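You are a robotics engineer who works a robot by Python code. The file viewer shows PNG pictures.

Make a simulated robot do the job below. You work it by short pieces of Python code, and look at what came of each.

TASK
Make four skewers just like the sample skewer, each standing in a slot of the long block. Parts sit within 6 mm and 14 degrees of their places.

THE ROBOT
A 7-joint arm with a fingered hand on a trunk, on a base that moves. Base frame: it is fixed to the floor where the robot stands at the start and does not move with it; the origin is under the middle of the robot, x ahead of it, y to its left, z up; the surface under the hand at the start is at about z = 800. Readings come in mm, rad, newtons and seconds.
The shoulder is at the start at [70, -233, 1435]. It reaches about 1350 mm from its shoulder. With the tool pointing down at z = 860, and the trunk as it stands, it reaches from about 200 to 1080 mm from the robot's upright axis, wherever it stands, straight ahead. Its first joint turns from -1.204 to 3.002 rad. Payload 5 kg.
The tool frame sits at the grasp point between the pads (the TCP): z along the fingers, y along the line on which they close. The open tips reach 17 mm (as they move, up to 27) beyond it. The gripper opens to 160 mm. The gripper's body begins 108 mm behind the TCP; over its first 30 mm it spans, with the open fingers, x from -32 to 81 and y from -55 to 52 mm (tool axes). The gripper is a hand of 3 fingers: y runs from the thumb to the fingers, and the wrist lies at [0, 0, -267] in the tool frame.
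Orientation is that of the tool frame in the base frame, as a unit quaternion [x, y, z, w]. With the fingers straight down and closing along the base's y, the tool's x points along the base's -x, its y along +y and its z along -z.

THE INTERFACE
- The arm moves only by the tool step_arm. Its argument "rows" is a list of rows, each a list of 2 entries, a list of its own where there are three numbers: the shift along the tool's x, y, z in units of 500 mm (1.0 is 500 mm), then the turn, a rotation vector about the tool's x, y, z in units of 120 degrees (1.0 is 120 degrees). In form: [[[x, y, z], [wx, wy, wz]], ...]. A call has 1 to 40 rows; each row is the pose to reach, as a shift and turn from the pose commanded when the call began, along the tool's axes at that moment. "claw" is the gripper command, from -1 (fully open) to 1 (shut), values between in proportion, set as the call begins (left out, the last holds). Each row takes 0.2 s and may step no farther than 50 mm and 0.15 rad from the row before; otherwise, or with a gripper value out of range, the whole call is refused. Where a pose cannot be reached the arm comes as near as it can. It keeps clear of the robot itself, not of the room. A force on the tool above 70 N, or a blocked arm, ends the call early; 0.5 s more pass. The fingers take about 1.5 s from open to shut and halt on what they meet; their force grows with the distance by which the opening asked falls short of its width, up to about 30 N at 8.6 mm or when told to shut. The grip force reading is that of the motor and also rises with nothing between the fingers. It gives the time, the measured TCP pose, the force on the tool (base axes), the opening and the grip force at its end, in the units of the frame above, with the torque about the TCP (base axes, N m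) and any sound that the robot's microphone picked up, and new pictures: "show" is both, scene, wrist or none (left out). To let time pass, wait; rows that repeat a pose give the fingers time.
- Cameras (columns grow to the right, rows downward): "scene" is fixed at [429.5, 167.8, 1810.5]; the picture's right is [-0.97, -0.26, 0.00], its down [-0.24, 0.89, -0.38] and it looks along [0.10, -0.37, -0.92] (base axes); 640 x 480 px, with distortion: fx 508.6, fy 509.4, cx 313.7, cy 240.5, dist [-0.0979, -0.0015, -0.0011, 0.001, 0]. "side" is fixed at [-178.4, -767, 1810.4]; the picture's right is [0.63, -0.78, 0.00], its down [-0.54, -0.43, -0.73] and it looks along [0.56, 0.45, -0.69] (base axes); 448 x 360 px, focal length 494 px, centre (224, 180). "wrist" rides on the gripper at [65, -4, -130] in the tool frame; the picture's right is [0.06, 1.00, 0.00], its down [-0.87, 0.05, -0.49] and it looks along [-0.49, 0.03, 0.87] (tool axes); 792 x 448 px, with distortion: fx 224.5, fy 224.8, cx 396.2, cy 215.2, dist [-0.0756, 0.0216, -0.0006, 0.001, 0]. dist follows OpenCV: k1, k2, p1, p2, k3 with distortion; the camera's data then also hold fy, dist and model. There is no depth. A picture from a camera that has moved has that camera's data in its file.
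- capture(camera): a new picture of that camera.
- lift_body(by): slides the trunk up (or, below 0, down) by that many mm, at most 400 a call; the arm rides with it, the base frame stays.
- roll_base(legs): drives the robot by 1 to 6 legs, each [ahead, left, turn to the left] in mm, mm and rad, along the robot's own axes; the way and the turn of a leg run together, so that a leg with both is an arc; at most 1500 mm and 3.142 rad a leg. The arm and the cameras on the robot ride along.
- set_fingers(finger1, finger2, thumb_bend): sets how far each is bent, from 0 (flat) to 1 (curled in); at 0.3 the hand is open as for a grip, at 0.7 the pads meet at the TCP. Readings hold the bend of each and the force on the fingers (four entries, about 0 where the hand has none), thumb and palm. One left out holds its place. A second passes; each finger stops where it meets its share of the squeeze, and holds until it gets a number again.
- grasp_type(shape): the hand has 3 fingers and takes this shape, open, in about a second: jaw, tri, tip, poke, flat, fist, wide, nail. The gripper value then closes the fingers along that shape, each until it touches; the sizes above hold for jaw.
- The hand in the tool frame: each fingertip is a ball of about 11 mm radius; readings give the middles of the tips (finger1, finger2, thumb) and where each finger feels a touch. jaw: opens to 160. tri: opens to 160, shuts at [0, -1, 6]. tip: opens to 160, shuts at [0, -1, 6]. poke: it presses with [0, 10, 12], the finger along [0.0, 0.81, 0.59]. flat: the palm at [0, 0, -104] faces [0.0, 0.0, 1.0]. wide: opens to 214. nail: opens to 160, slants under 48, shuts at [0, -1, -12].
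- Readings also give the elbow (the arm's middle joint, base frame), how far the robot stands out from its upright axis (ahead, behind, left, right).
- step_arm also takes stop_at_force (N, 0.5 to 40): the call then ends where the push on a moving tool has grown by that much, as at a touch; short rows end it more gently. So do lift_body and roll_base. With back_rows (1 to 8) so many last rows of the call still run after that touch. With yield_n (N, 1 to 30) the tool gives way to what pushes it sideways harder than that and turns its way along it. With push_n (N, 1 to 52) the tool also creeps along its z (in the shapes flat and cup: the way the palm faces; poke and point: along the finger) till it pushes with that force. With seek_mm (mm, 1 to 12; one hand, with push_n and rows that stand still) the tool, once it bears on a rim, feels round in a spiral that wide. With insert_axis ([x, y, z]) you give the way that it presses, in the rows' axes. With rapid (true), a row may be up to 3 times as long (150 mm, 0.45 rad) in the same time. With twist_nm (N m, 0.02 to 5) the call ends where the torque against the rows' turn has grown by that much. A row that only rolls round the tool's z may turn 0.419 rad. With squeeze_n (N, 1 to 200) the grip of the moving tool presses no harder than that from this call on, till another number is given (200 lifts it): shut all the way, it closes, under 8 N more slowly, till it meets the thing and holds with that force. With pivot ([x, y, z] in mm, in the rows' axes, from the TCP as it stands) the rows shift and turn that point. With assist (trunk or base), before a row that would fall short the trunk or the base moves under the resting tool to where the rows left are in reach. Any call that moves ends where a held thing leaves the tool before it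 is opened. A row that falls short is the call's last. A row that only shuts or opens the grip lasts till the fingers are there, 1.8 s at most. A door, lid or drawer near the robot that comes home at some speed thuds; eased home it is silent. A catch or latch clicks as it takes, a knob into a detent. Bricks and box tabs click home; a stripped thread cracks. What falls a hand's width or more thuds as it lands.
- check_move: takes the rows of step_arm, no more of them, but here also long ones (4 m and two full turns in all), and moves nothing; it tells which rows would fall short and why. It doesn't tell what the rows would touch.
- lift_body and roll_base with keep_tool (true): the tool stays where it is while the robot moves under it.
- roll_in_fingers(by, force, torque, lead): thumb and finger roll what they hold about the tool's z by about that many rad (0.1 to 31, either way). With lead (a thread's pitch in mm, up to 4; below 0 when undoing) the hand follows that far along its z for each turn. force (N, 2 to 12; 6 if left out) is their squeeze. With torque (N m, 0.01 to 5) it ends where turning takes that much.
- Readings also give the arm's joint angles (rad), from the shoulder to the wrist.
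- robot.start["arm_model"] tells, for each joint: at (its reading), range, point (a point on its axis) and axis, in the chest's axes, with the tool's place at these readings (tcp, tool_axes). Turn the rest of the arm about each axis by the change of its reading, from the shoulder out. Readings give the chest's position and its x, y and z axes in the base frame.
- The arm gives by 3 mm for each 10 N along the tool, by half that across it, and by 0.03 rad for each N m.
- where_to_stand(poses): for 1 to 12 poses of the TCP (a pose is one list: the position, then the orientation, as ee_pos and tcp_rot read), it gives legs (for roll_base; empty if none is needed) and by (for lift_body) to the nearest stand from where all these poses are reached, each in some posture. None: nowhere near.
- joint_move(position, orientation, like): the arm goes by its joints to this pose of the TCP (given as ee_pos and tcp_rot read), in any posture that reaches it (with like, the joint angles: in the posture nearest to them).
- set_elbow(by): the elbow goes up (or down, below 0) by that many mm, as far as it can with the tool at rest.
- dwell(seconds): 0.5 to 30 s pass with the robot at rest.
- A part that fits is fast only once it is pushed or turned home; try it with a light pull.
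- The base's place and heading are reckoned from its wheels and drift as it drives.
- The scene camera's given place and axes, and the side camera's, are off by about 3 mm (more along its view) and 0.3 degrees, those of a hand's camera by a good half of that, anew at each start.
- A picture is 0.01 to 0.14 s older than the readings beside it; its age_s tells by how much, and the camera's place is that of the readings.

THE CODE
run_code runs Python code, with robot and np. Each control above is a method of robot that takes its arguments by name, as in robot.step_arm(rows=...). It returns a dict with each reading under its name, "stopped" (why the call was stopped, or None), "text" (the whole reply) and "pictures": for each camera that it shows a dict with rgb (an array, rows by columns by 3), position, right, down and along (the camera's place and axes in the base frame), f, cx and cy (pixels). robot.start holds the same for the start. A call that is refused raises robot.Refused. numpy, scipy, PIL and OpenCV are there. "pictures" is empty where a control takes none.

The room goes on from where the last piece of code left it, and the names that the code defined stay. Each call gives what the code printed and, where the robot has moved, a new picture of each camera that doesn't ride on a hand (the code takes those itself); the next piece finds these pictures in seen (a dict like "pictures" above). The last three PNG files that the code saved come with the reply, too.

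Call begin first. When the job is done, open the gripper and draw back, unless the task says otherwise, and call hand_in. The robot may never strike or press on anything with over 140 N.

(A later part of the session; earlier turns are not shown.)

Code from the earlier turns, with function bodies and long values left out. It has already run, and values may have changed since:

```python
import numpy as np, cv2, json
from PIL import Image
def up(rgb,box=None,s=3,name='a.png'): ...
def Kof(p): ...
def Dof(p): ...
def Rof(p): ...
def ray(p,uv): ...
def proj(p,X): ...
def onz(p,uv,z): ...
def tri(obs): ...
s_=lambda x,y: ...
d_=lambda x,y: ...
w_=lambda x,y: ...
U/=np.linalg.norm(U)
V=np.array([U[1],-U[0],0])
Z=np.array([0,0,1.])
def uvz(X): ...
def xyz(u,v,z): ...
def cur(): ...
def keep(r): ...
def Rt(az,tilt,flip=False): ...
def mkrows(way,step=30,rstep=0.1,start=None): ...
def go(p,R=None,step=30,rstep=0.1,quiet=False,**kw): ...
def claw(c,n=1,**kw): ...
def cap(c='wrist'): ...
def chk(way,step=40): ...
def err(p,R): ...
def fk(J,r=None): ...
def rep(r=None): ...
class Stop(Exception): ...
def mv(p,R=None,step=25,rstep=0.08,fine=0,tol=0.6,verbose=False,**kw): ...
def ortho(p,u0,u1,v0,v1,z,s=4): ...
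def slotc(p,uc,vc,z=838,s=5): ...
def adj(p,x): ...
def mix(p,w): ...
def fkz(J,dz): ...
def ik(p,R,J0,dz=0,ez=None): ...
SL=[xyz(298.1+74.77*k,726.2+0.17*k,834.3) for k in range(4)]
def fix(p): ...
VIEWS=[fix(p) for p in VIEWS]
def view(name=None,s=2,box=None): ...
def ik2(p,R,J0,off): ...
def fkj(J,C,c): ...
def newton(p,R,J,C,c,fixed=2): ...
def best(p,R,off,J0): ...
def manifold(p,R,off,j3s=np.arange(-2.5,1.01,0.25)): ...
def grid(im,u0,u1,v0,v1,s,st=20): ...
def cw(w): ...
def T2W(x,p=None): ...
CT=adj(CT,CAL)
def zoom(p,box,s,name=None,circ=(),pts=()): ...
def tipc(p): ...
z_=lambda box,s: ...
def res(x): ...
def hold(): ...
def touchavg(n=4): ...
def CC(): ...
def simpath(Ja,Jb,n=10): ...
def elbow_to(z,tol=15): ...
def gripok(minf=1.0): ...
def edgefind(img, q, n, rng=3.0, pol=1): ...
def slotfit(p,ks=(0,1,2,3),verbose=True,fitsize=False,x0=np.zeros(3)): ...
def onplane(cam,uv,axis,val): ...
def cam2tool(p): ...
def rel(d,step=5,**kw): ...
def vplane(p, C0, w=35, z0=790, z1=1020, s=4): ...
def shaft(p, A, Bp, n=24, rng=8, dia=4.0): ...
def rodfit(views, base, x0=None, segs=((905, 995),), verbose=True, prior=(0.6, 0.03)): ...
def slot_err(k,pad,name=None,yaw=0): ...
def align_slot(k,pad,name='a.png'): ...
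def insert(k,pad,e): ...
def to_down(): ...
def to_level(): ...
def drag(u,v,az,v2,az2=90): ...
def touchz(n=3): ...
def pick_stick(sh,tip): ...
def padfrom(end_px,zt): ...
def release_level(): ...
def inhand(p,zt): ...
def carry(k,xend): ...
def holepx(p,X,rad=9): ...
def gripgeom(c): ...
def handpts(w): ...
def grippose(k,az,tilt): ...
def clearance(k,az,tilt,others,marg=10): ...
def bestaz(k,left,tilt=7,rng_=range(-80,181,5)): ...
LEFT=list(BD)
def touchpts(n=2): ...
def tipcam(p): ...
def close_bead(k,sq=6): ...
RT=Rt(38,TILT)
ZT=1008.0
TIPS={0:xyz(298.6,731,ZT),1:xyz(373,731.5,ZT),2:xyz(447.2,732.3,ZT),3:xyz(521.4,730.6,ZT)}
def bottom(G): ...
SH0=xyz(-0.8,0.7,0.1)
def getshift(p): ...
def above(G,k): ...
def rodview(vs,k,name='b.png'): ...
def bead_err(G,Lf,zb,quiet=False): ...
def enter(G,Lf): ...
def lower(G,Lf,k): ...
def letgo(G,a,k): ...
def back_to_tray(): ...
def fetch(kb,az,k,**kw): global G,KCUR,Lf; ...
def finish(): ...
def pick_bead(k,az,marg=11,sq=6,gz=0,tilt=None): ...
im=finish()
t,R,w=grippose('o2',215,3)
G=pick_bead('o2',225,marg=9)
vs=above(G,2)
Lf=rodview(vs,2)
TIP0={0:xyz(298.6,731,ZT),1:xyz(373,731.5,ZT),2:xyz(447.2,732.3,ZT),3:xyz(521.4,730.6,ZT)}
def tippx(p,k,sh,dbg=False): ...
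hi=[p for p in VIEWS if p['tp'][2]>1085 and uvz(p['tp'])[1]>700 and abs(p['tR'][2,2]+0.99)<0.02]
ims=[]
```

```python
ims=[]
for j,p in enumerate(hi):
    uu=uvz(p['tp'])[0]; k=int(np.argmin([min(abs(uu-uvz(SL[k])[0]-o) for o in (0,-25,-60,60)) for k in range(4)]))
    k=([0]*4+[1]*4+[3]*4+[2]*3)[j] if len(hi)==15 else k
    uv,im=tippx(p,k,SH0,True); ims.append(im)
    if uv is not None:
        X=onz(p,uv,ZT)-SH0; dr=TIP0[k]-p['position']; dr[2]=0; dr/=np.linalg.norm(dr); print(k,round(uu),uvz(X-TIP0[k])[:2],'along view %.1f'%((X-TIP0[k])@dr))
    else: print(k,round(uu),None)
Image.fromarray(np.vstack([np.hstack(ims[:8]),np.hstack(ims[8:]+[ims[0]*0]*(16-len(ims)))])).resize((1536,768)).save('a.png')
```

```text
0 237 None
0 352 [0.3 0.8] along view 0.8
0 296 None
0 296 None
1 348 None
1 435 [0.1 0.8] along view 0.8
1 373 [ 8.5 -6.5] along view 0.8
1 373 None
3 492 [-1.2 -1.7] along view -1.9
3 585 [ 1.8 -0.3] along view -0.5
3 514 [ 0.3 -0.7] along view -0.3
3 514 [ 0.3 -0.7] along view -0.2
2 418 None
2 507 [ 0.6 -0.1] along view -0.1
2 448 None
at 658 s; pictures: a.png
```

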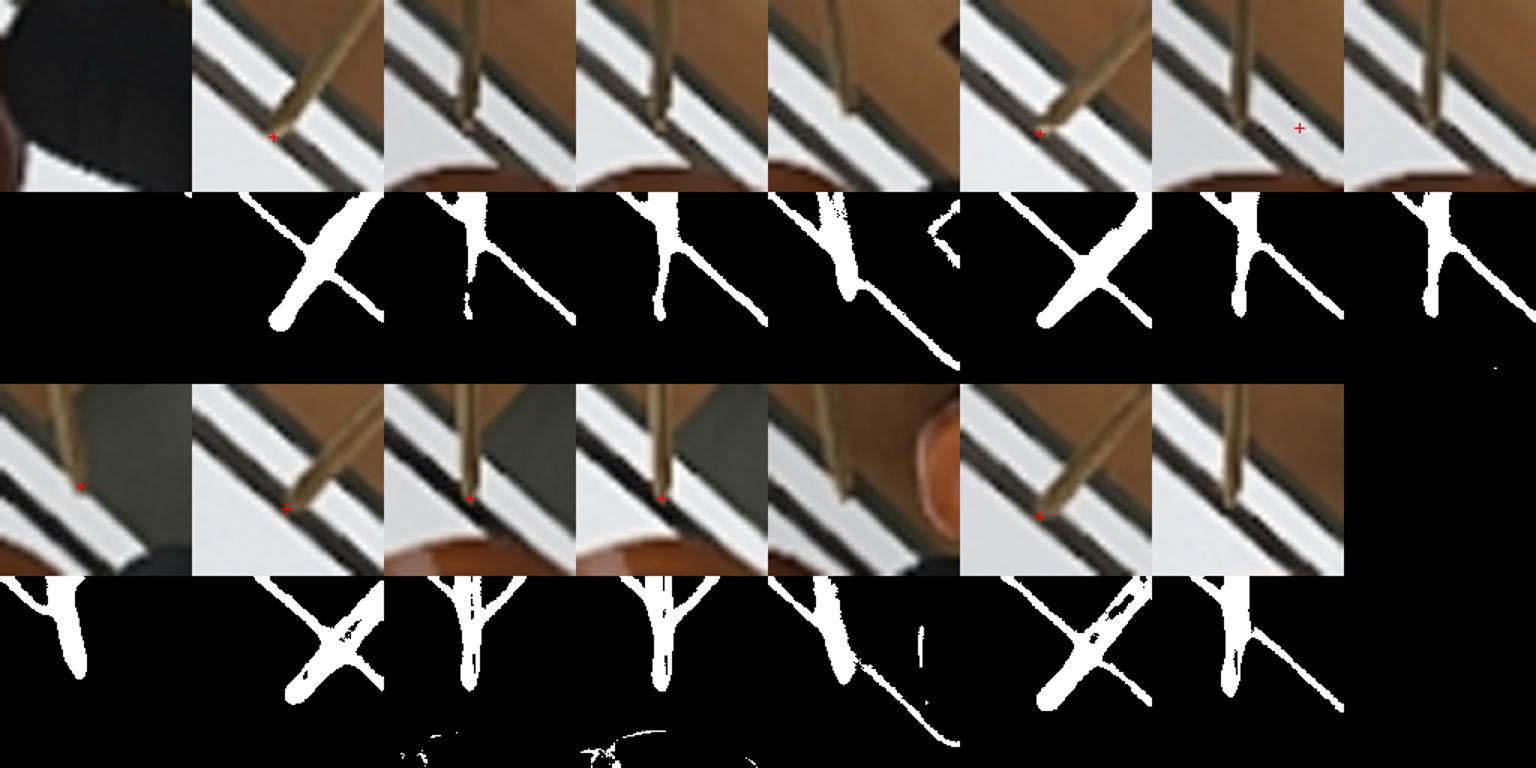

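```python
def tippx(p,k,sh):
    C0=SL[k].copy(); C0[2]=ZT; q=proj(p,C0+sh); d=q-proj(p,SL[k]+sh+100*Z); d/=np.linalg.norm(d)
    r=16; x0,y0=int(q[0])-r,int(q[1])-r; S=4
    im=cv2.resize(np.ascontiguousarray(p['rgb'][y0:y0+2*r,x0:x0+2*r]),None,fx=S,fy=S,interpolation=cv2.INTER_CUBIC).astype(float)
    Rr,Gg,Bb=im[...,0],im[...,1],im[...,2]
    m=(((Gg-Bb)>13)&((Rr-Bb)>24)&((Rr-Gg)<0.29*Rr)).astype(np.uint8)
    m=cv2.morphologyEx(m,cv2.MORPH_CLOSE,np.ones((3,3),np.uint8)); m=cv2.morphologyEx(m,cv2.MORPH_OPEN,cv2.getStructuringElement(cv2.MORPH_ELLIPSE,(7,7)))
    n,lab,st,cen=cv2.connectedComponentsWithStats(m); best=None
    for i in range(1,n):
        yy,xx=np.nonzero(lab==i); P=np.c_[x0+(xx+.5)/S-.5,y0+(yy+.5)/S-.5]; a=(P-q)@d
        if len(P)<150 or a.min()>-9: continue
        e=P[a>a.max()-2.0]; c=e.mean(0); c=c+d*(a.max()-(c-q)@d)
        if np.linalg.norm(c-q)<9 and (best is None or a.max()>best[0]): best=(a.max(),c)
    return best[1] if best else None
def tipviews(G,k):
    t=TIPS[k]+72*Z-RT@bottom(G); vs=[]
    for off in (65*U-22*V,35*U-8*V,0*U):
        mv(t+off,RT,step=25); p=view(); vs.append((p,getshift(p)))
    gripok()
    uv=holepx(tipcam(p),G['top']); print('  hole moved in hand by px',None if uv is None else uv-G['uv'])
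    if uv is None or np.linalg.norm(uv-G['uv'])>2.5: view('a.png'); raise Stop('bead moved in the hand')
    return vs
def above(G,k):
    q,Q=cur(); t=TIPS[k]+72*Z-RT@bottom(G); uq=uvz(q)
    mv(xyz(min(uq[0],160),min(uq[1],660),1000),None,step=25)
    mv(xyz(200,680,t[2]),RT,step=25,rstep=0.1); gripok()
    return tipviews(G,k)
def rodview(vs,k,name='b.png'):
    Xs=[];ims=[]
    for p,sh in vs:
        uv=tippx(p,k,sh); C0=SL[k].copy(); C0[2]=ZT; c=proj(p,C0+sh).astype(int)
        ims.append(zoom(p,(c[0]-35,c[1]-45,c[0]+35,c[1]+25),5,pts=[] if uv is None else [uv]))
        if uv is not None: Xs.append(onz(p,uv,ZT)-sh)
    Image.fromarray(np.hstack(ims)).save(name); print('tips',[uvz(X)[:2] for X in Xs],'was',uvz(TIPS[k])[:2])
    if len(Xs)<2: raise Stop('tip not seen')
    X=np.mean(Xs,0)
    if np.abs(np.array(Xs)-X).max()>1.8: raise Stop('tip views disagree')
    TIPS[k]=X; b0=SL[k]-10*Z
    return lambda z:b0+(X-b0)*(z-b0[2])/(ZT-b0[2])
TIPS[2]=TIP0[2]
vs=tipviews(G,2); Lf=rodview(vs,2); enter(G,Lf)
```

```text
hole moved in hand by px [0.2 0.6]
tips [array([448. , 730.6]), array([447.7, 730.6]), array([447.9, 732. ])] was [447.2 732.3]
  hole bottom z 1015.6 to go [  0.3  -1.  -37.6]
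  t 669.1 ff [3.4, 2.9, 0.1, 0.0, 6.2, 0.0] tips [[14.4, 30.0, 6.4], [-14.3, 27.5, 5.7], [-0.1, -28.3, 4.4]] touch [[11.1, 22.4, 5.5], [-11.9, 19.8, 5.9], [1.8, -18.8, 5.5]]
  hole bottom z 978.2 to go [ 0.1 -0.4 -0.2]
entered
at 669 s; pictures: scene, side, b.png, c.png
```

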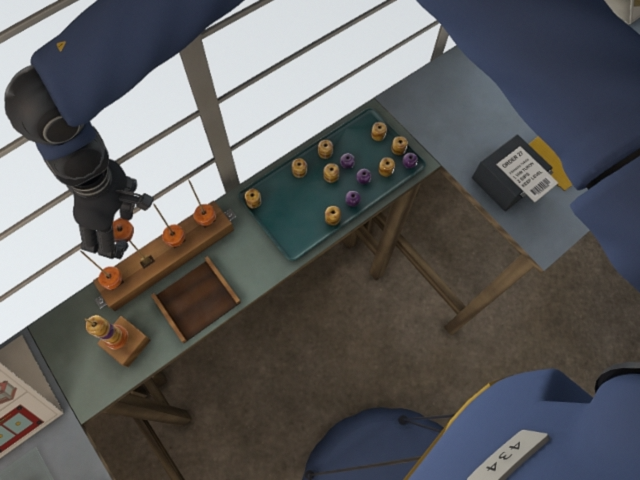

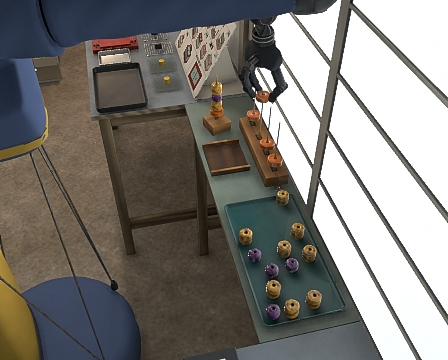

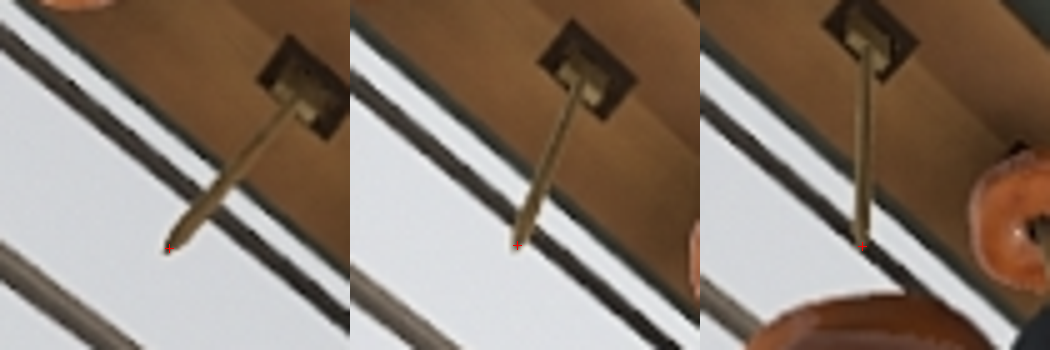

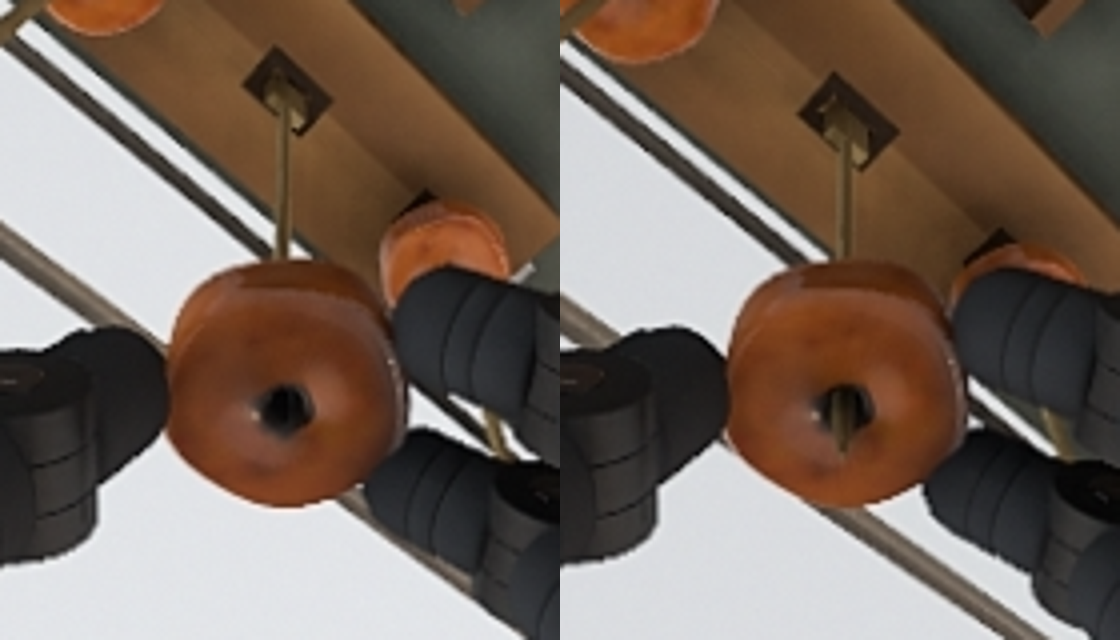

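```python
im=finish(); Image.fromarray(im).save('d.png')
_tippx=tippx
def tippx(p,k,sh):
    uv=_tippx(p,k,sh)
    if uv is None: return None
    C0=SL[k].copy(); C0[2]=ZT; d=proj(p,C0+sh)-proj(p,SL[k]+sh+100*Z); return uv+0.6*d/np.linalg.norm(d)
left=list(LEFT)
for k in ['y8','y7','y4','y5','p2','p3','p1','p4','y2','y3','y6','y1']:
    s,az,m,rim,wall=bestaz(k,left,7 if k[0]=='y' else 3,range(-70,231,5)); left.remove(k); print(k,az,'gap %.1f rim %.1f wall %.1f'%(m,rim,wall))
back_to_tray(); G=pick_bead('y8',75)
```

```text
hole bottom z 894.7 to go [ 1.9 -1.4  0.5]
{0: ['o'], 1: ['o'], 2: ['o'], 3: ['o']}
y8 70 gap 16.1 rim 8.1 wall 122.4
y7 -5 gap 10.6 rim 4.0 wall 140.4
y4 100 gap 7.3 rim 42.4 wall 51.1
y5 125 gap 9.9 rim 6.1 wall 116.9
p2 15 gap 13.0 rim 63.2 wall 75.0
p3 90 gap 12.0 rim 21.1 wall 102.1
p1 -5 gap 83.2 rim 9.8 wall 156.6
p4 105 gap 24.5 rim 0.0 wall 134.4
y2 35 gap 14.5 rim 9.1 wall 31.8
y3 30 gap 74.5 rim 8.1 wall 32.7
y6 55 gap 99.0 rim 8.2 wall 49.2
y1 50 gap 99.0 rim 5.1 wall 17.4
 hole off [-0.3  0.4] move [ -0.9  -0.8 -25.9]
 hole off [-0.5  0.6] move [ -1.   -0.6 -18.4]
  ff [2.5, 2.4, 0.0, 0.1, 5.2, 0.0] w 23.2 touch [[10.0, 16.2, 7.0], [-9.9, 16.3, 6.1], [0.0, -12.4, 4.6]]
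  ff [2.5, 2.5, 0.0, 0.0, 5.1, 0.0] w 23.2 touch [[9.8, 15.8, 7.3], [-10.1, 15.6, 5.7], [-0.6, -11.9, 5.0]]
  ff [2.4, 2.5, 0.0, 0.0, 5.1, 0.0] w 23.2 touch [[10.0, 16.2, 7.0], [-10.4, 15.8, 5.6], [-0.2, -12.0, 5.3]]
 hole in tool: open [-1.7  2.4 -6.3] shut [-1.8  4.2 -6.1] lifted [-1.7  4.2 -6.1] | across: hole [-1.   4.2] contacts [-0.8  3.7] r 15.8 grip below top 12.2
at 700 s; pictures: scene, side, d.png, a.png
```

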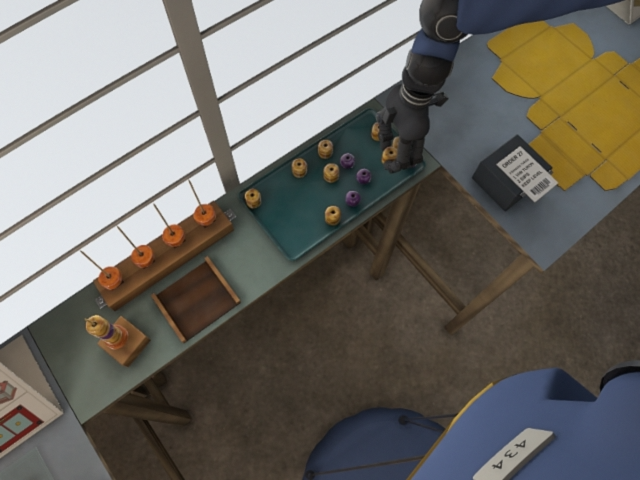

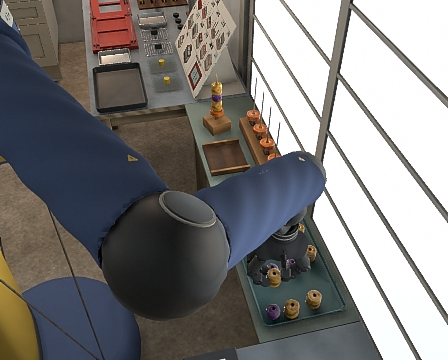

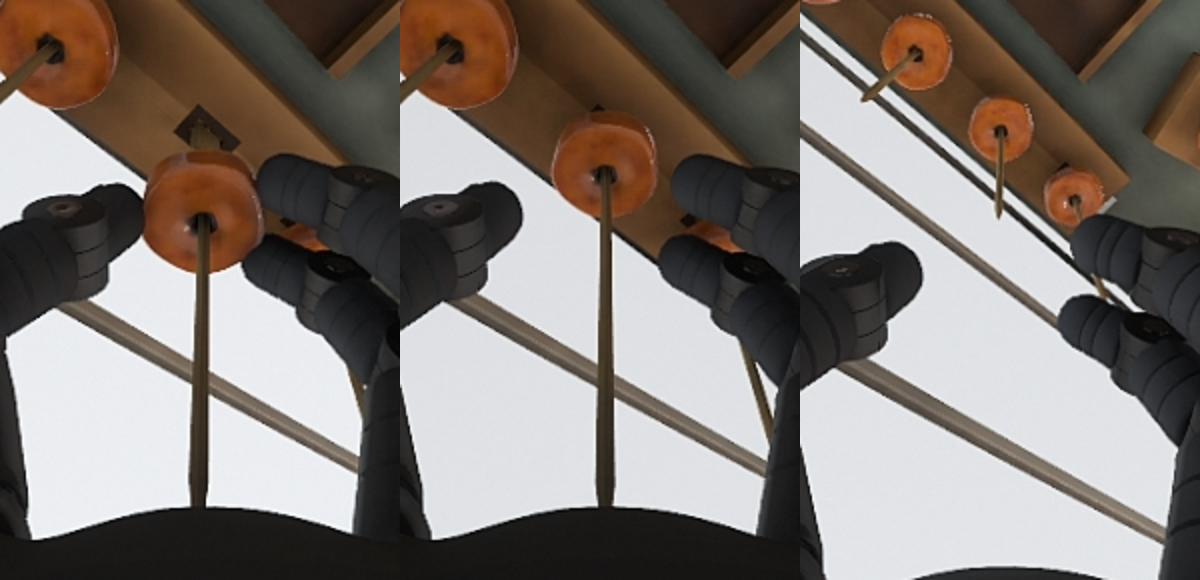

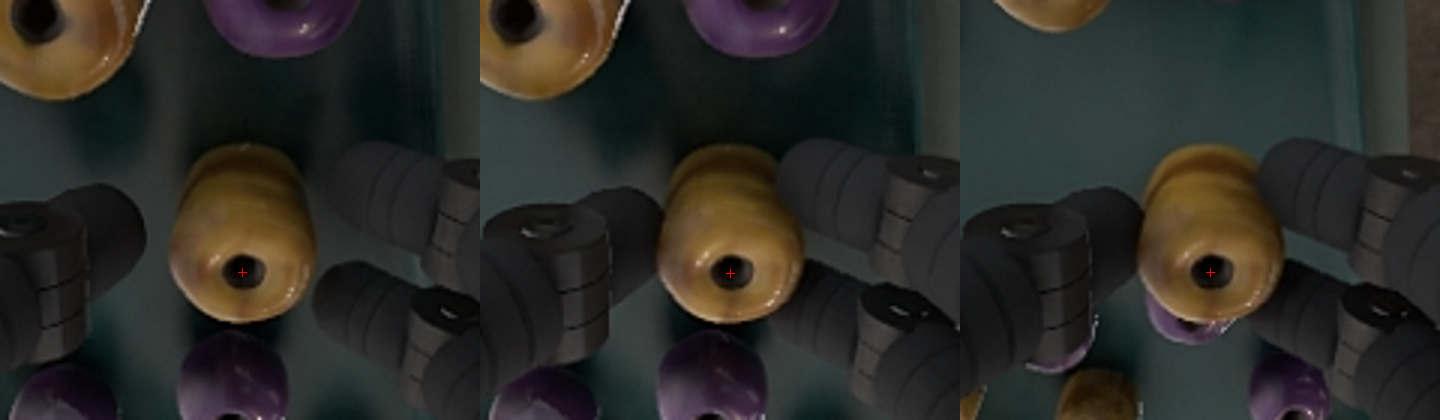

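```python
def ring(c,ax,r,n=60):
    e1=np.cross(ax,[0,1,0]); e1/=np.linalg.norm(e1); e2=np.cross(ax,e1); a=np.linspace(0,2*np.pi,n)[:,None]
    return c+r*(np.cos(a)*e1+np.sin(a)*e2)
def overlay(p,top,ax,c,s=7):
    box=(360,150,440,240); im=zoom(p,box,s).astype(float); im=(255*(im/255)**0.65).astype(np.uint8)
    prof={'y':[(3,15.8),(31,15.8)],'p':[(13.5,15.8),(25,10.5)],'o':[(1,21.5),(14,21.5)]}[c]
    for dz,r in prof:
        for q in proj(CT,ring(top-dz*ax,ax,r)): cv2.circle(im,(int((q[0]+.5-box[0])*s),int((q[1]+.5-box[1])*s)),1,(0,255,0),-1)
    return im
Image.fromarray(np.hstack([overlay(VIEWS[-3],np.array([-1.7,2.4,-6.3]),G['ax'],'y'),overlay(VIEWS[-1],G['top'],G['ax'],'y')])).save('a.png')
```

```text
at 700 s; pictures: a.png
```

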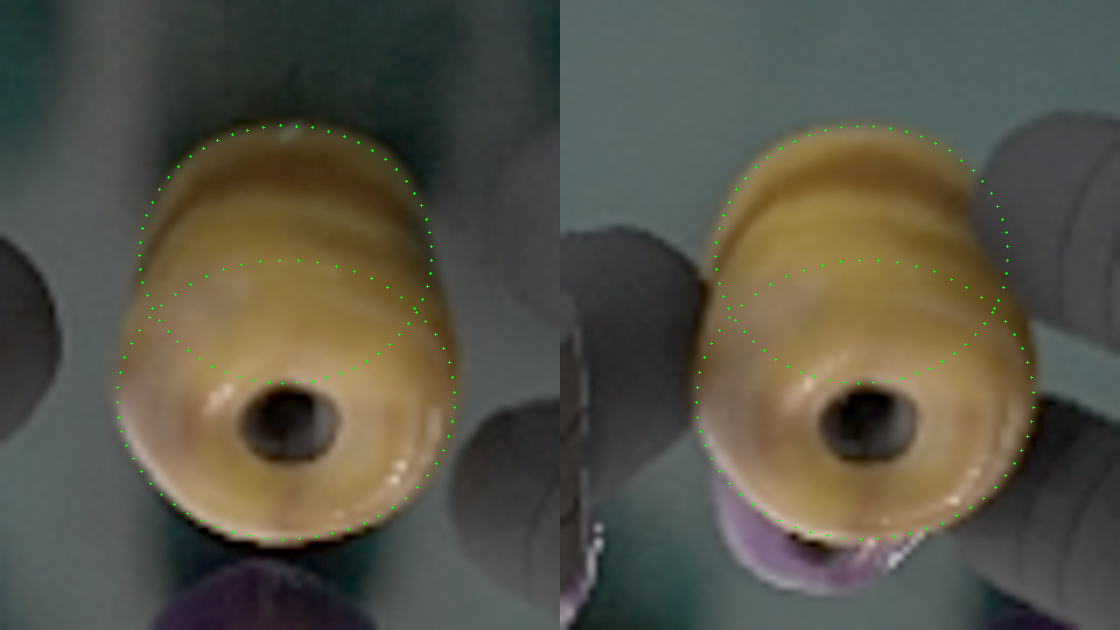

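```python
_gg=gripgeom
def gripgeom(c):
    w,y=_gg(c); return w,{'y':3.5,'p':3.2,'o':2.5}[c]
KCUR=0; vs=above(G,0); Lf=rodview(vs,0); enter(G,Lf)
```

```text
hole moved in hand by px [-0.7 -0.2]
tips [array([298.5, 730.3]), array([298.7, 730.6]), array([296.1, 728.4])] was [298.8 731.8]
Traceback (most recent call last):
  File "code80", line 5, in <module>
    KCUR=0; vs=above(G,0); Lf=rodview(vs,0); enter(G,Lf)
                              ~~~~~~~^^^^^^
  File "code77", line 38, in rodview
    if np.abs(np.array(Xs)-X).max()>1.8: raise Stop('tip views disagree')
                                         ^^^^^^^^^^^^^^^^^^^^^^^^^^^^^^^^
Stop: tip views disagree
at 708 s; pictures: scene, side, b.png
```

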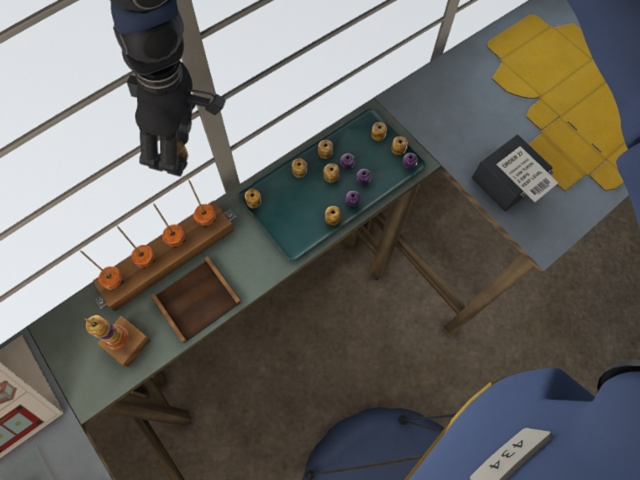

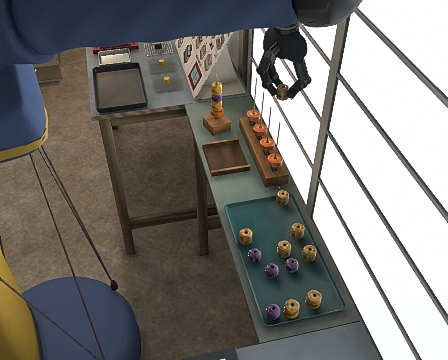

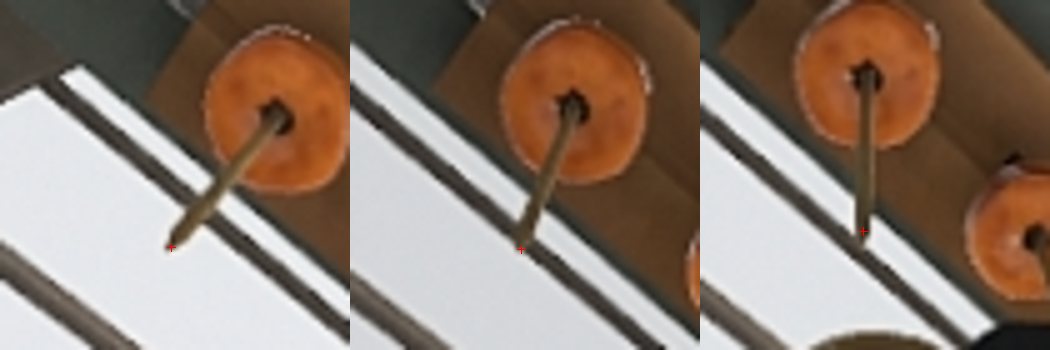

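```python
def tipviews(G,k):
    t=TIPS[k]+72*Z-RT@bottom(G); vs=[]
    for off in (65*U-22*V,50*U-22*V,35*U-10*V):
        mv(t+off,RT,step=25); p=view(); vs.append((p,getshift(p)))
    gripok()
    uv=holepx(tipcam(p),G['top']); print('  hole moved in hand by px',None if uv is None else uv-G['uv'])
    if uv is None or np.linalg.norm(uv-G['uv'])>2.5: view('a.png'); raise Stop('bead moved in the hand')
    mv(t,RT,step=25)
    return vs
def rodview(vs,k,name='b.png'):
    Xs=[];ims=[]
    for p,sh in vs:
        uv=tippx(p,k,sh); C0=SL[k].copy(); C0[2]=ZT; c=proj(p,C0+sh).astype(int)
        ims.append(zoom(p,(c[0]-35,c[1]-45,c[0]+35,c[1]+25),5,pts=[] if uv is None else [uv]))
        if uv is not None: Xs.append(onz(p,uv,ZT)-sh)
    Image.fromarray(np.hstack(ims)).save(name); print('tips',[uvz(X)[:2] for X in Xs],'was',uvz(TIPS[k])[:2])
    if len(Xs)<2: raise Stop('tip not seen')
    Xs=np.array(Xs); ok=np.linalg.norm(Xs-np.median(Xs,0),axis=1)<1.6
    if ok.sum()<2: raise Stop('tip views disagree')
    X=Xs[ok].mean(0); TIPS[k]=X; b0=SL[k]-10*Z
    return lambda z:b0+(X-b0)*(z-b0[2])/(ZT-b0[2])
Lf=rodview(vs,0); enter(G,Lf)
```

```text
tips [array([298.5, 730.3]), array([298.7, 730.6]), array([296.1, 728.4])] was [298.8 731.8]
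  hole bottom z 1014.9 to go [  0.7  -2.8 -56.9]
  t 717.7 ff [2.6, 2.1, 0.1, 0.0, 4.4, 0.0] tips [[14.8, 23.3, 6.2], [-15.0, 24.2, 5.6], [0.2, -22.1, 5.1]] touch [[9.9, 15.8, 6.4], [-9.5, 15.7, 6.1], [0.5, -11.7, 4.8]]
  hole bottom z 955.6 to go [-0.4 -0.5  2.4]
entered
at 718 s; pictures: scene, side, b.png, c.png
```

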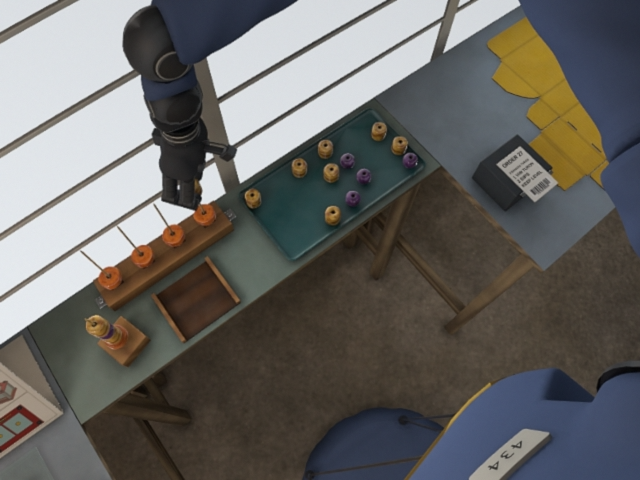

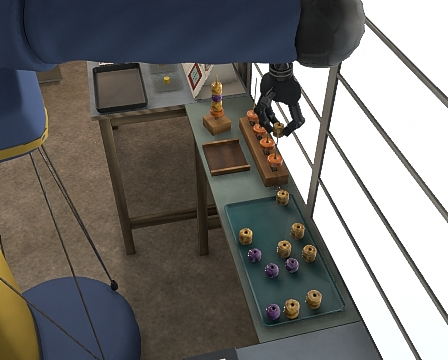

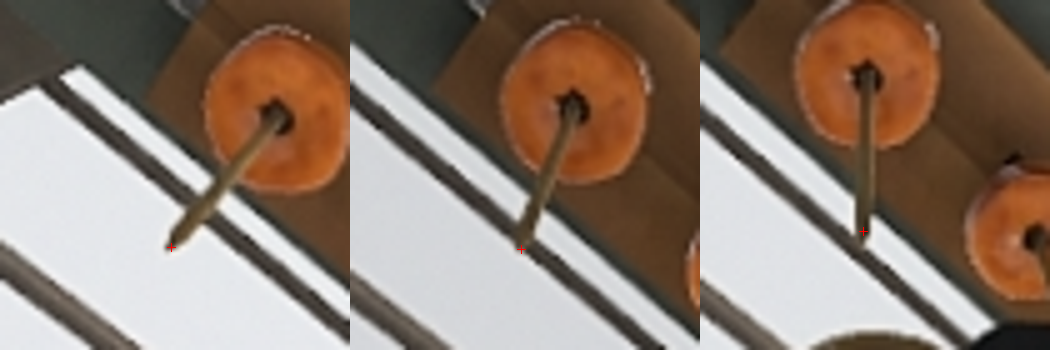

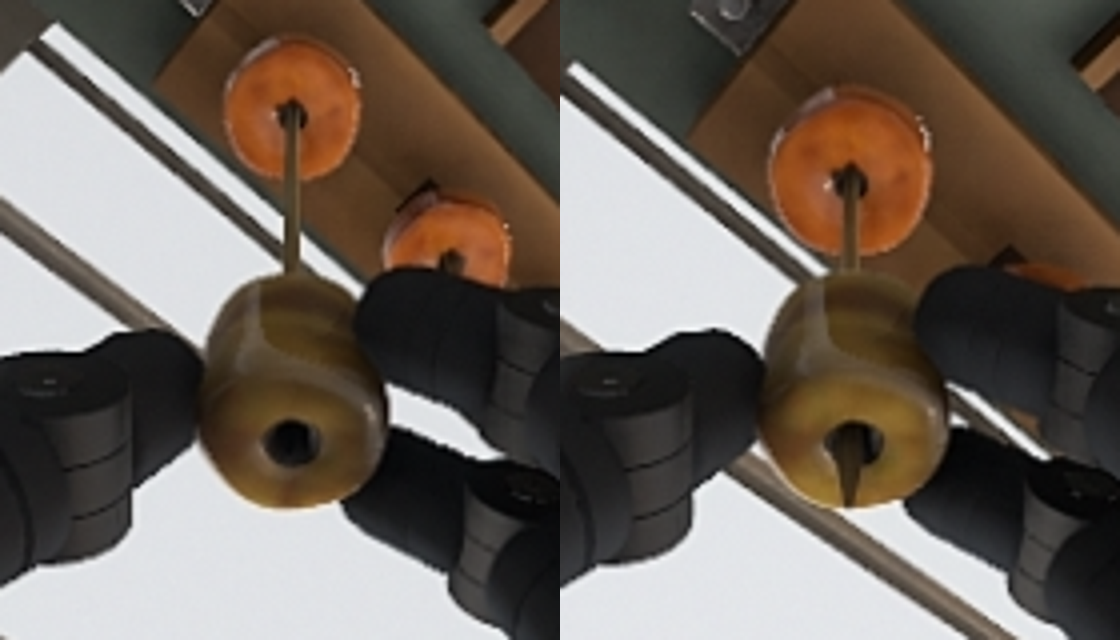

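```python
im=finish(); Image.fromarray(im).save('d.png')
def fetch(kb,az,k,**kw):
    global G,Lf,KCUR
    back_to_tray()
    if az>150: mv(xyz(100,620,950),Rt(130,3),rstep=0.12)
    G=pick_bead(kb,az,**kw); KCUR=k
    ov=overlay(VIEWS[-1],G['top'],G['ax'],G['c'],5)
    if az>150: q,Q=cur(); mv(q+80*Z,Rt(130,3))
    vs=above(G,k); Lf=rodview(vs,k)
    b=np.array(Image.open('b.png')); Image.fromarray(np.hstack([ov,np.pad(b,((0,ov.shape[0]-b.shape[0]),(0,0),(0,0)))])).save('b.png')
    enter(G,Lf)
    Image.fromarray(im).save('d.png')
fetch('y7',-5,1,gz=1)
```

```text
hole bottom z 885.2 to go [ 1.  -0.4 -0. ]
{0: ['o', 'y'], 1: ['o'], 2: ['o'], 3: ['o']}
 hole off [-0.9  1.1] move [  0.5  -1.1 -27. ]
 hole off [-0.4  0.3] move [ -0.3   1.6 -19.2]
  ff [2.6, 2.0, 0.0, 0.1, 4.8, 0.1] w 21.4 touch [[10.1, 17.2, 6.8], [-9.8, 15.3, 6.2], [0.0, -11.4, 5.1]]
  ff [2.7, 1.9, 0.0, 0.1, 4.7, 0.0] w 21.3 touch [[10.2, 17.2, 7.0], [-9.9, 15.0, 5.6], [0.2, -11.8, 5.1]]
  ff [2.8, 1.5, 0.0, 0.0, 4.5, 0.0] w 21.3 touch [[10.1, 16.2, 7.6], [-9.8, 13.6, 5.9], [-0.0, -12.8, 5.1]]
 hole in tool: open [-0.5  3.6 -5.1] shut [-0.8  3.9 -4.8] lifted [-0.8  3.5 -4.8] | across: hole [-0.2  3.5] contacts [1.  2.9] r 15.7 grip below top 11.0
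  hole moved in hand by px [-0.6 -0.3]
tips [array([373.8, 728.7]), array([373.9, 730.1]), array([374.7, 729.6])] was [373.2 731.9]
  hole bottom z 1014.5 to go [ -1.   -1.1 -56.5]
  t 766.8 ff [3.0, 2.2, 0.0, 0.1, 4.8, 0.0] tips [[15.0, 22.8, 6.8], [-14.9, 22.6, 5.7], [-1.0, -21.6, 4.7]] touch [[9.8, 15.7, 7.5], [-9.5, 14.4, 6.4], [0.2, -12.1, 6.3]]
  hole bottom z 957.7 to go [-0.1  0.3  0.3]
entered
at 767 s; pictures: scene, side, b.png, c.png, d.png
```

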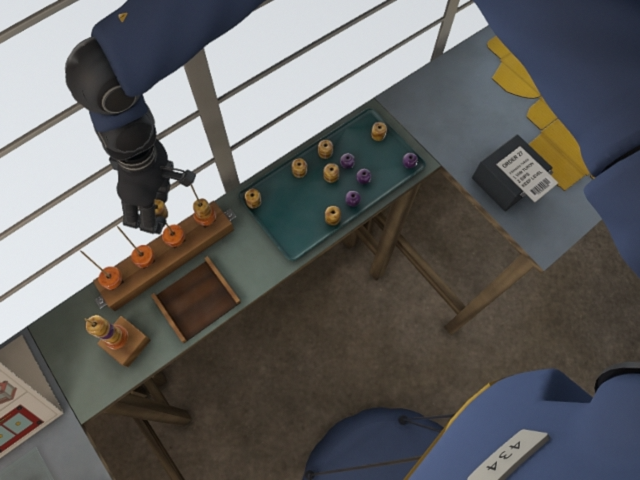

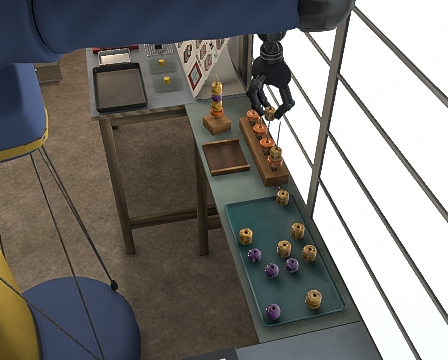

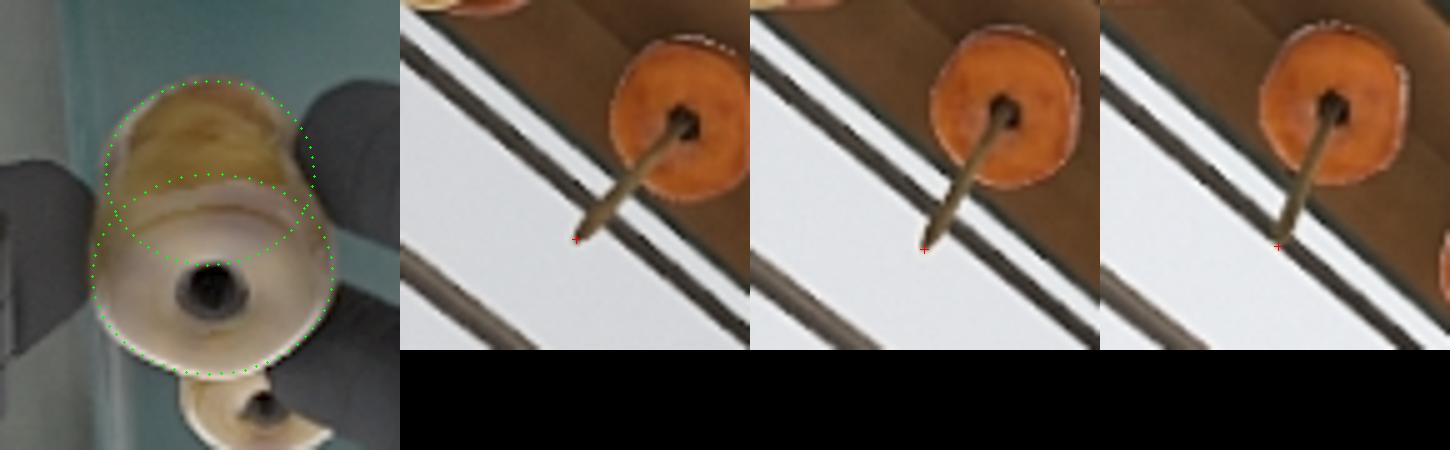

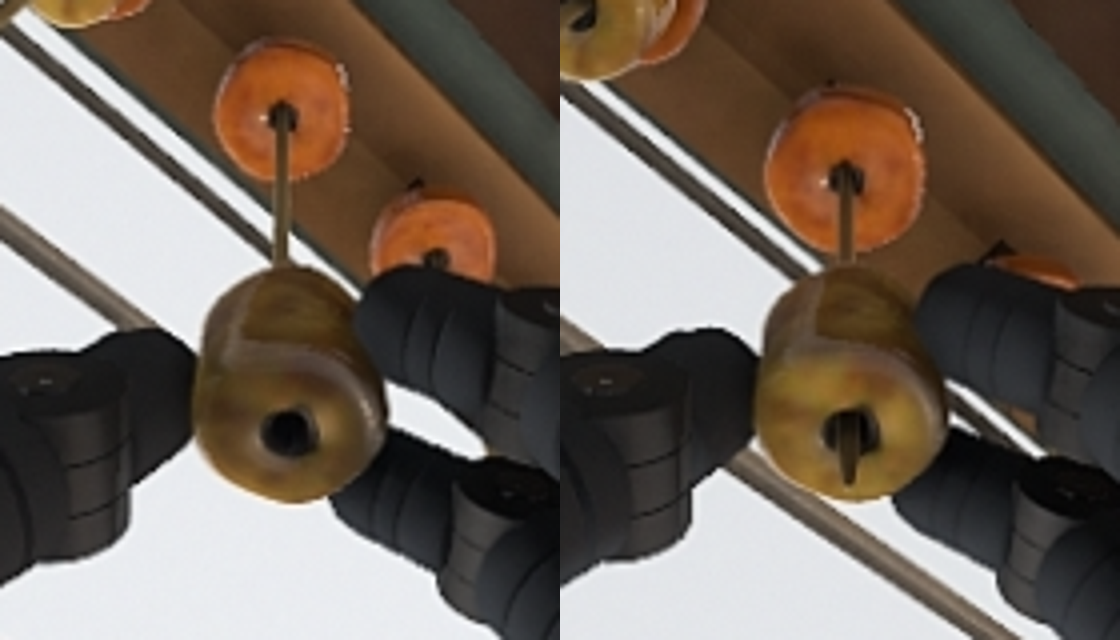

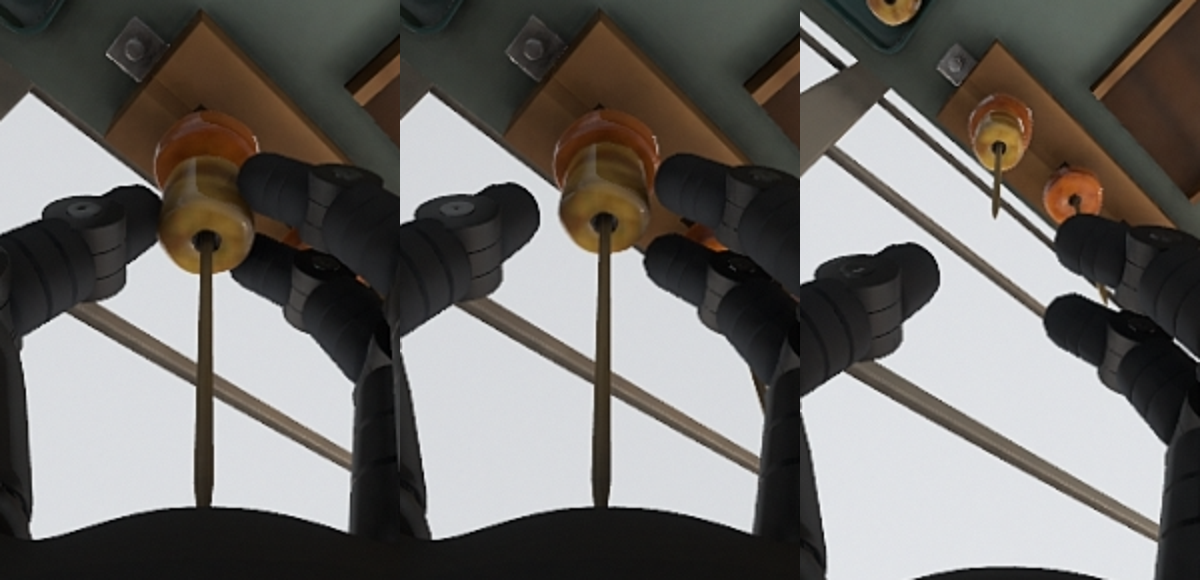

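```python
im=finish(); fetch('y4',100,2,marg=8)
```

```text
hole bottom z 884.0 to go [ 1.5  1.1 -0.1]
{0: ['o', 'y'], 1: ['o', 'y'], 2: ['o'], 3: ['o']}
 hole off [0.3 0.4] move [ -2.    0.9 -28.1]
 hole off [-0.2 -0.1] move [  0.1   0.8 -17.8]
  ff [2.0, 2.9, 0.0, 0.0, 4.9, 0.0] w 24.9 touch [[9.2, 15.6, 6.1], [-10.6, 15.0, 5.8], [0.4, -13.0, 4.2]]
  ff [1.9, 2.8, 0.1, 0.0, 4.8, 0.1] w 24.9 touch [[9.2, 15.7, 6.1], [-11.1, 15.2, 5.4], [0.8, -12.8, 3.6]]
  ff [2.1, 2.8, 0.1, 0.1, 4.8, 0.0] w 24.9 touch [[9.0, 16.2, 5.8], [-10.9, 15.2, 6.0], [0.8, -13.0, 4.4]]
 hole in tool: open [-2.6  3.8 -5.5] shut [-2.3  3.6 -5.8] lifted [-2.2  3.6 -5.8] | across: hole [-1.5  3.6] contacts [-1.  3.] r 16.1 grip below top 11.3
  hole moved in hand by px [-1.  -0.5]
tips [array([447.4, 729.9]), array([448.3, 730.8]), array([448.3, 730.1])] was [447.8 731.1]
  hole bottom z 1015.6 to go [ -0.6  -0.8 -57.6]
  t 816.9 ff [1.9, 2.7, 0.0, 0.0, 4.3, 0.0] tips [[15.1, 23.4, 5.8], [-14.9, 21.9, 5.2], [0.2, -22.8, 4.6]] touch [[8.7, 15.9, 5.9], [-10.7, 14.8, 6.2], [0.9, -13.1, 3.7]]
  hole bottom z 957.7 to go [ 0.4 -0.8  0.3]
entered
at 817 s; pictures: scene, side, b.png, c.png, d.png
```

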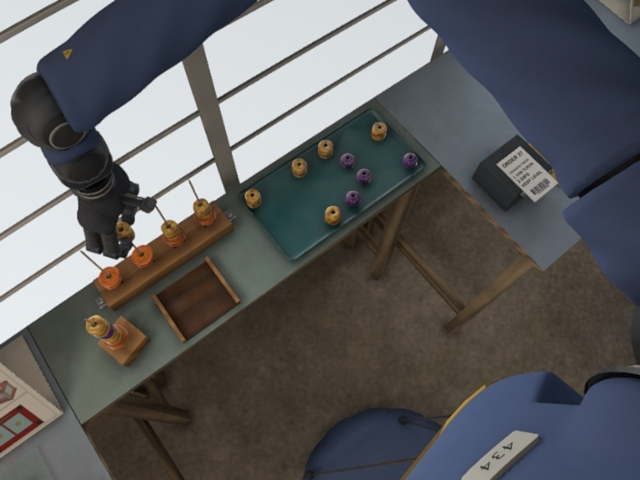

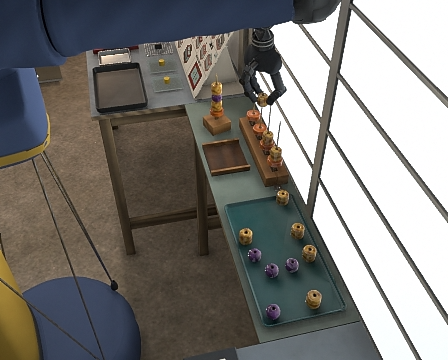

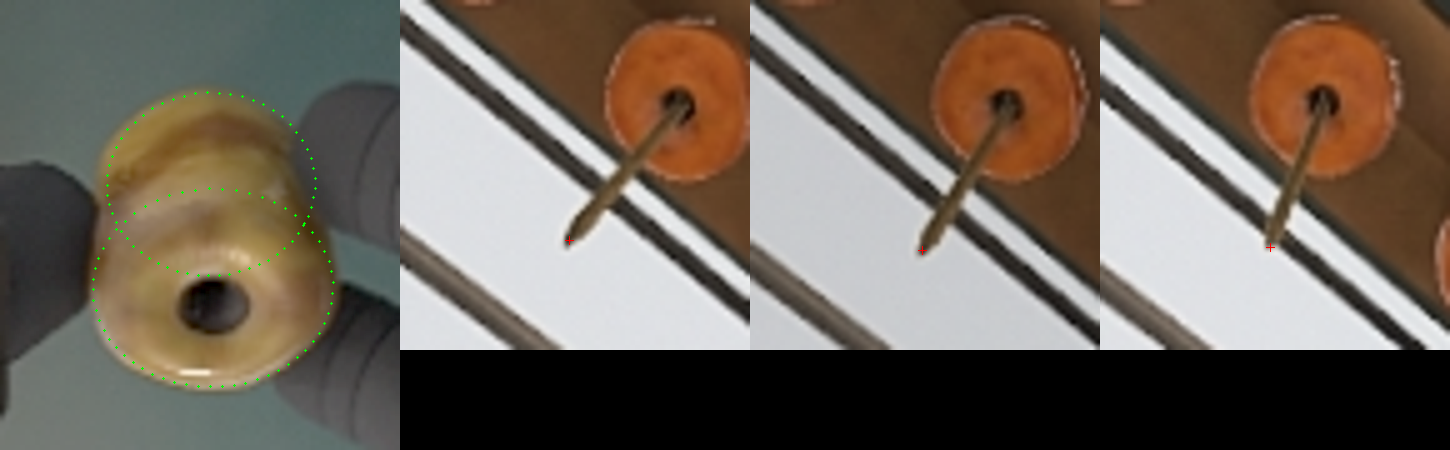

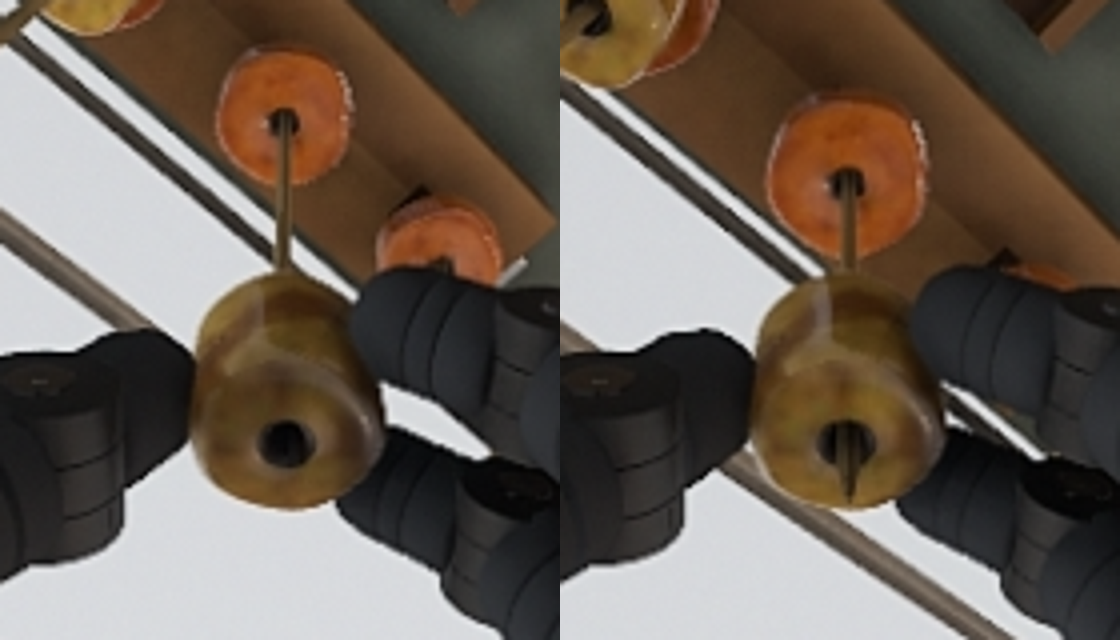

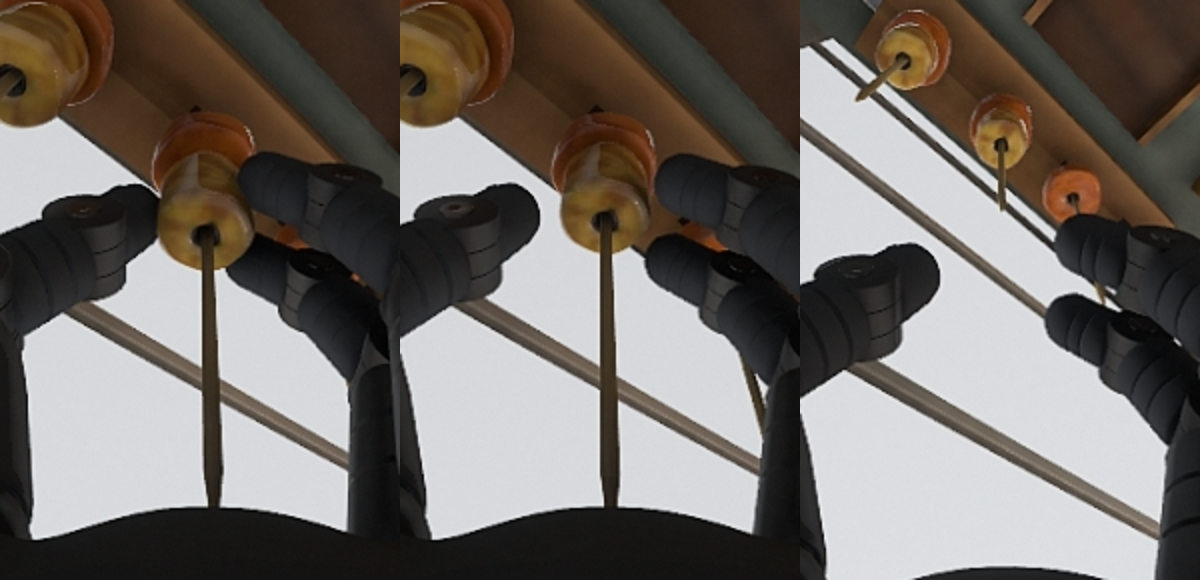

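```python
im=finish(); fetch('y5',125,3,marg=8,gz=1)
```

```text
hole bottom z 885.3 to go [ 0.4  0.5 -0.3]
{0: ['o', 'y'], 1: ['o', 'y'], 2: ['o', 'y'], 3: ['o']}
 hole off [ 0.2 -0.4] move [  1.1  -2.4 -26.5]
 hole off [-0.1 -0. ] move [  0.2  -0.4 -16.4]
  ff [2.2, 2.3, 0.0, 0.0, 4.8, 0.1] w 24.3 touch [[10.2, 15.9, 7.0], [-10.2, 15.2, 4.6], [0.1, -11.8, 4.8]]
  ff [2.1, 2.2, 0.1, 0.0, 4.6, 0.0] w 24.3 touch [[9.4, 15.7, 6.8], [-10.0, 15.2, 4.4], [0.4, -12.3, 4.8]]
  ff [2.3, 2.3, 0.0, 0.1, 4.7, 0.0] w 24.3 touch [[10.7, 15.6, 6.8], [-9.7, 14.9, 5.0], [-0.6, -12.0, 5.2]]
 hole in tool: open [-1.3  3.2 -4.3] shut [-1.4  3.4 -4.3] lifted [-1.4  3.3 -4.3] | across: hole [-0.9  3.3] contacts [0.2 3.4] r 15.5 grip below top 10.1
  hole moved in hand by px [ 0. -0.]
tips [array([523.6, 730.6]), array([523.8, 730.8]), array([522.7, 730.3])] was [522.2 732.3]
  hole bottom z 1014.7 to go [ -1.1  -0.9 -56.7]
  t 871.3 ff [2.4, 2.5, 0.0, 0.0, 4.6, 0.0] tips [[14.8, 22.8, 6.0], [-14.7, 21.9, 6.2], [-0.1, -22.3, 4.7]] touch [[10.5, 16.7, 6.5], [-9.5, 14.6, 5.6], [0.3, -13.0, 5.4]]
  hole bottom z 960.0 to go [-0.8 -0.2 -2. ]
entered
at 871 s; pictures: scene, side, b.png, c.png, d.png
```

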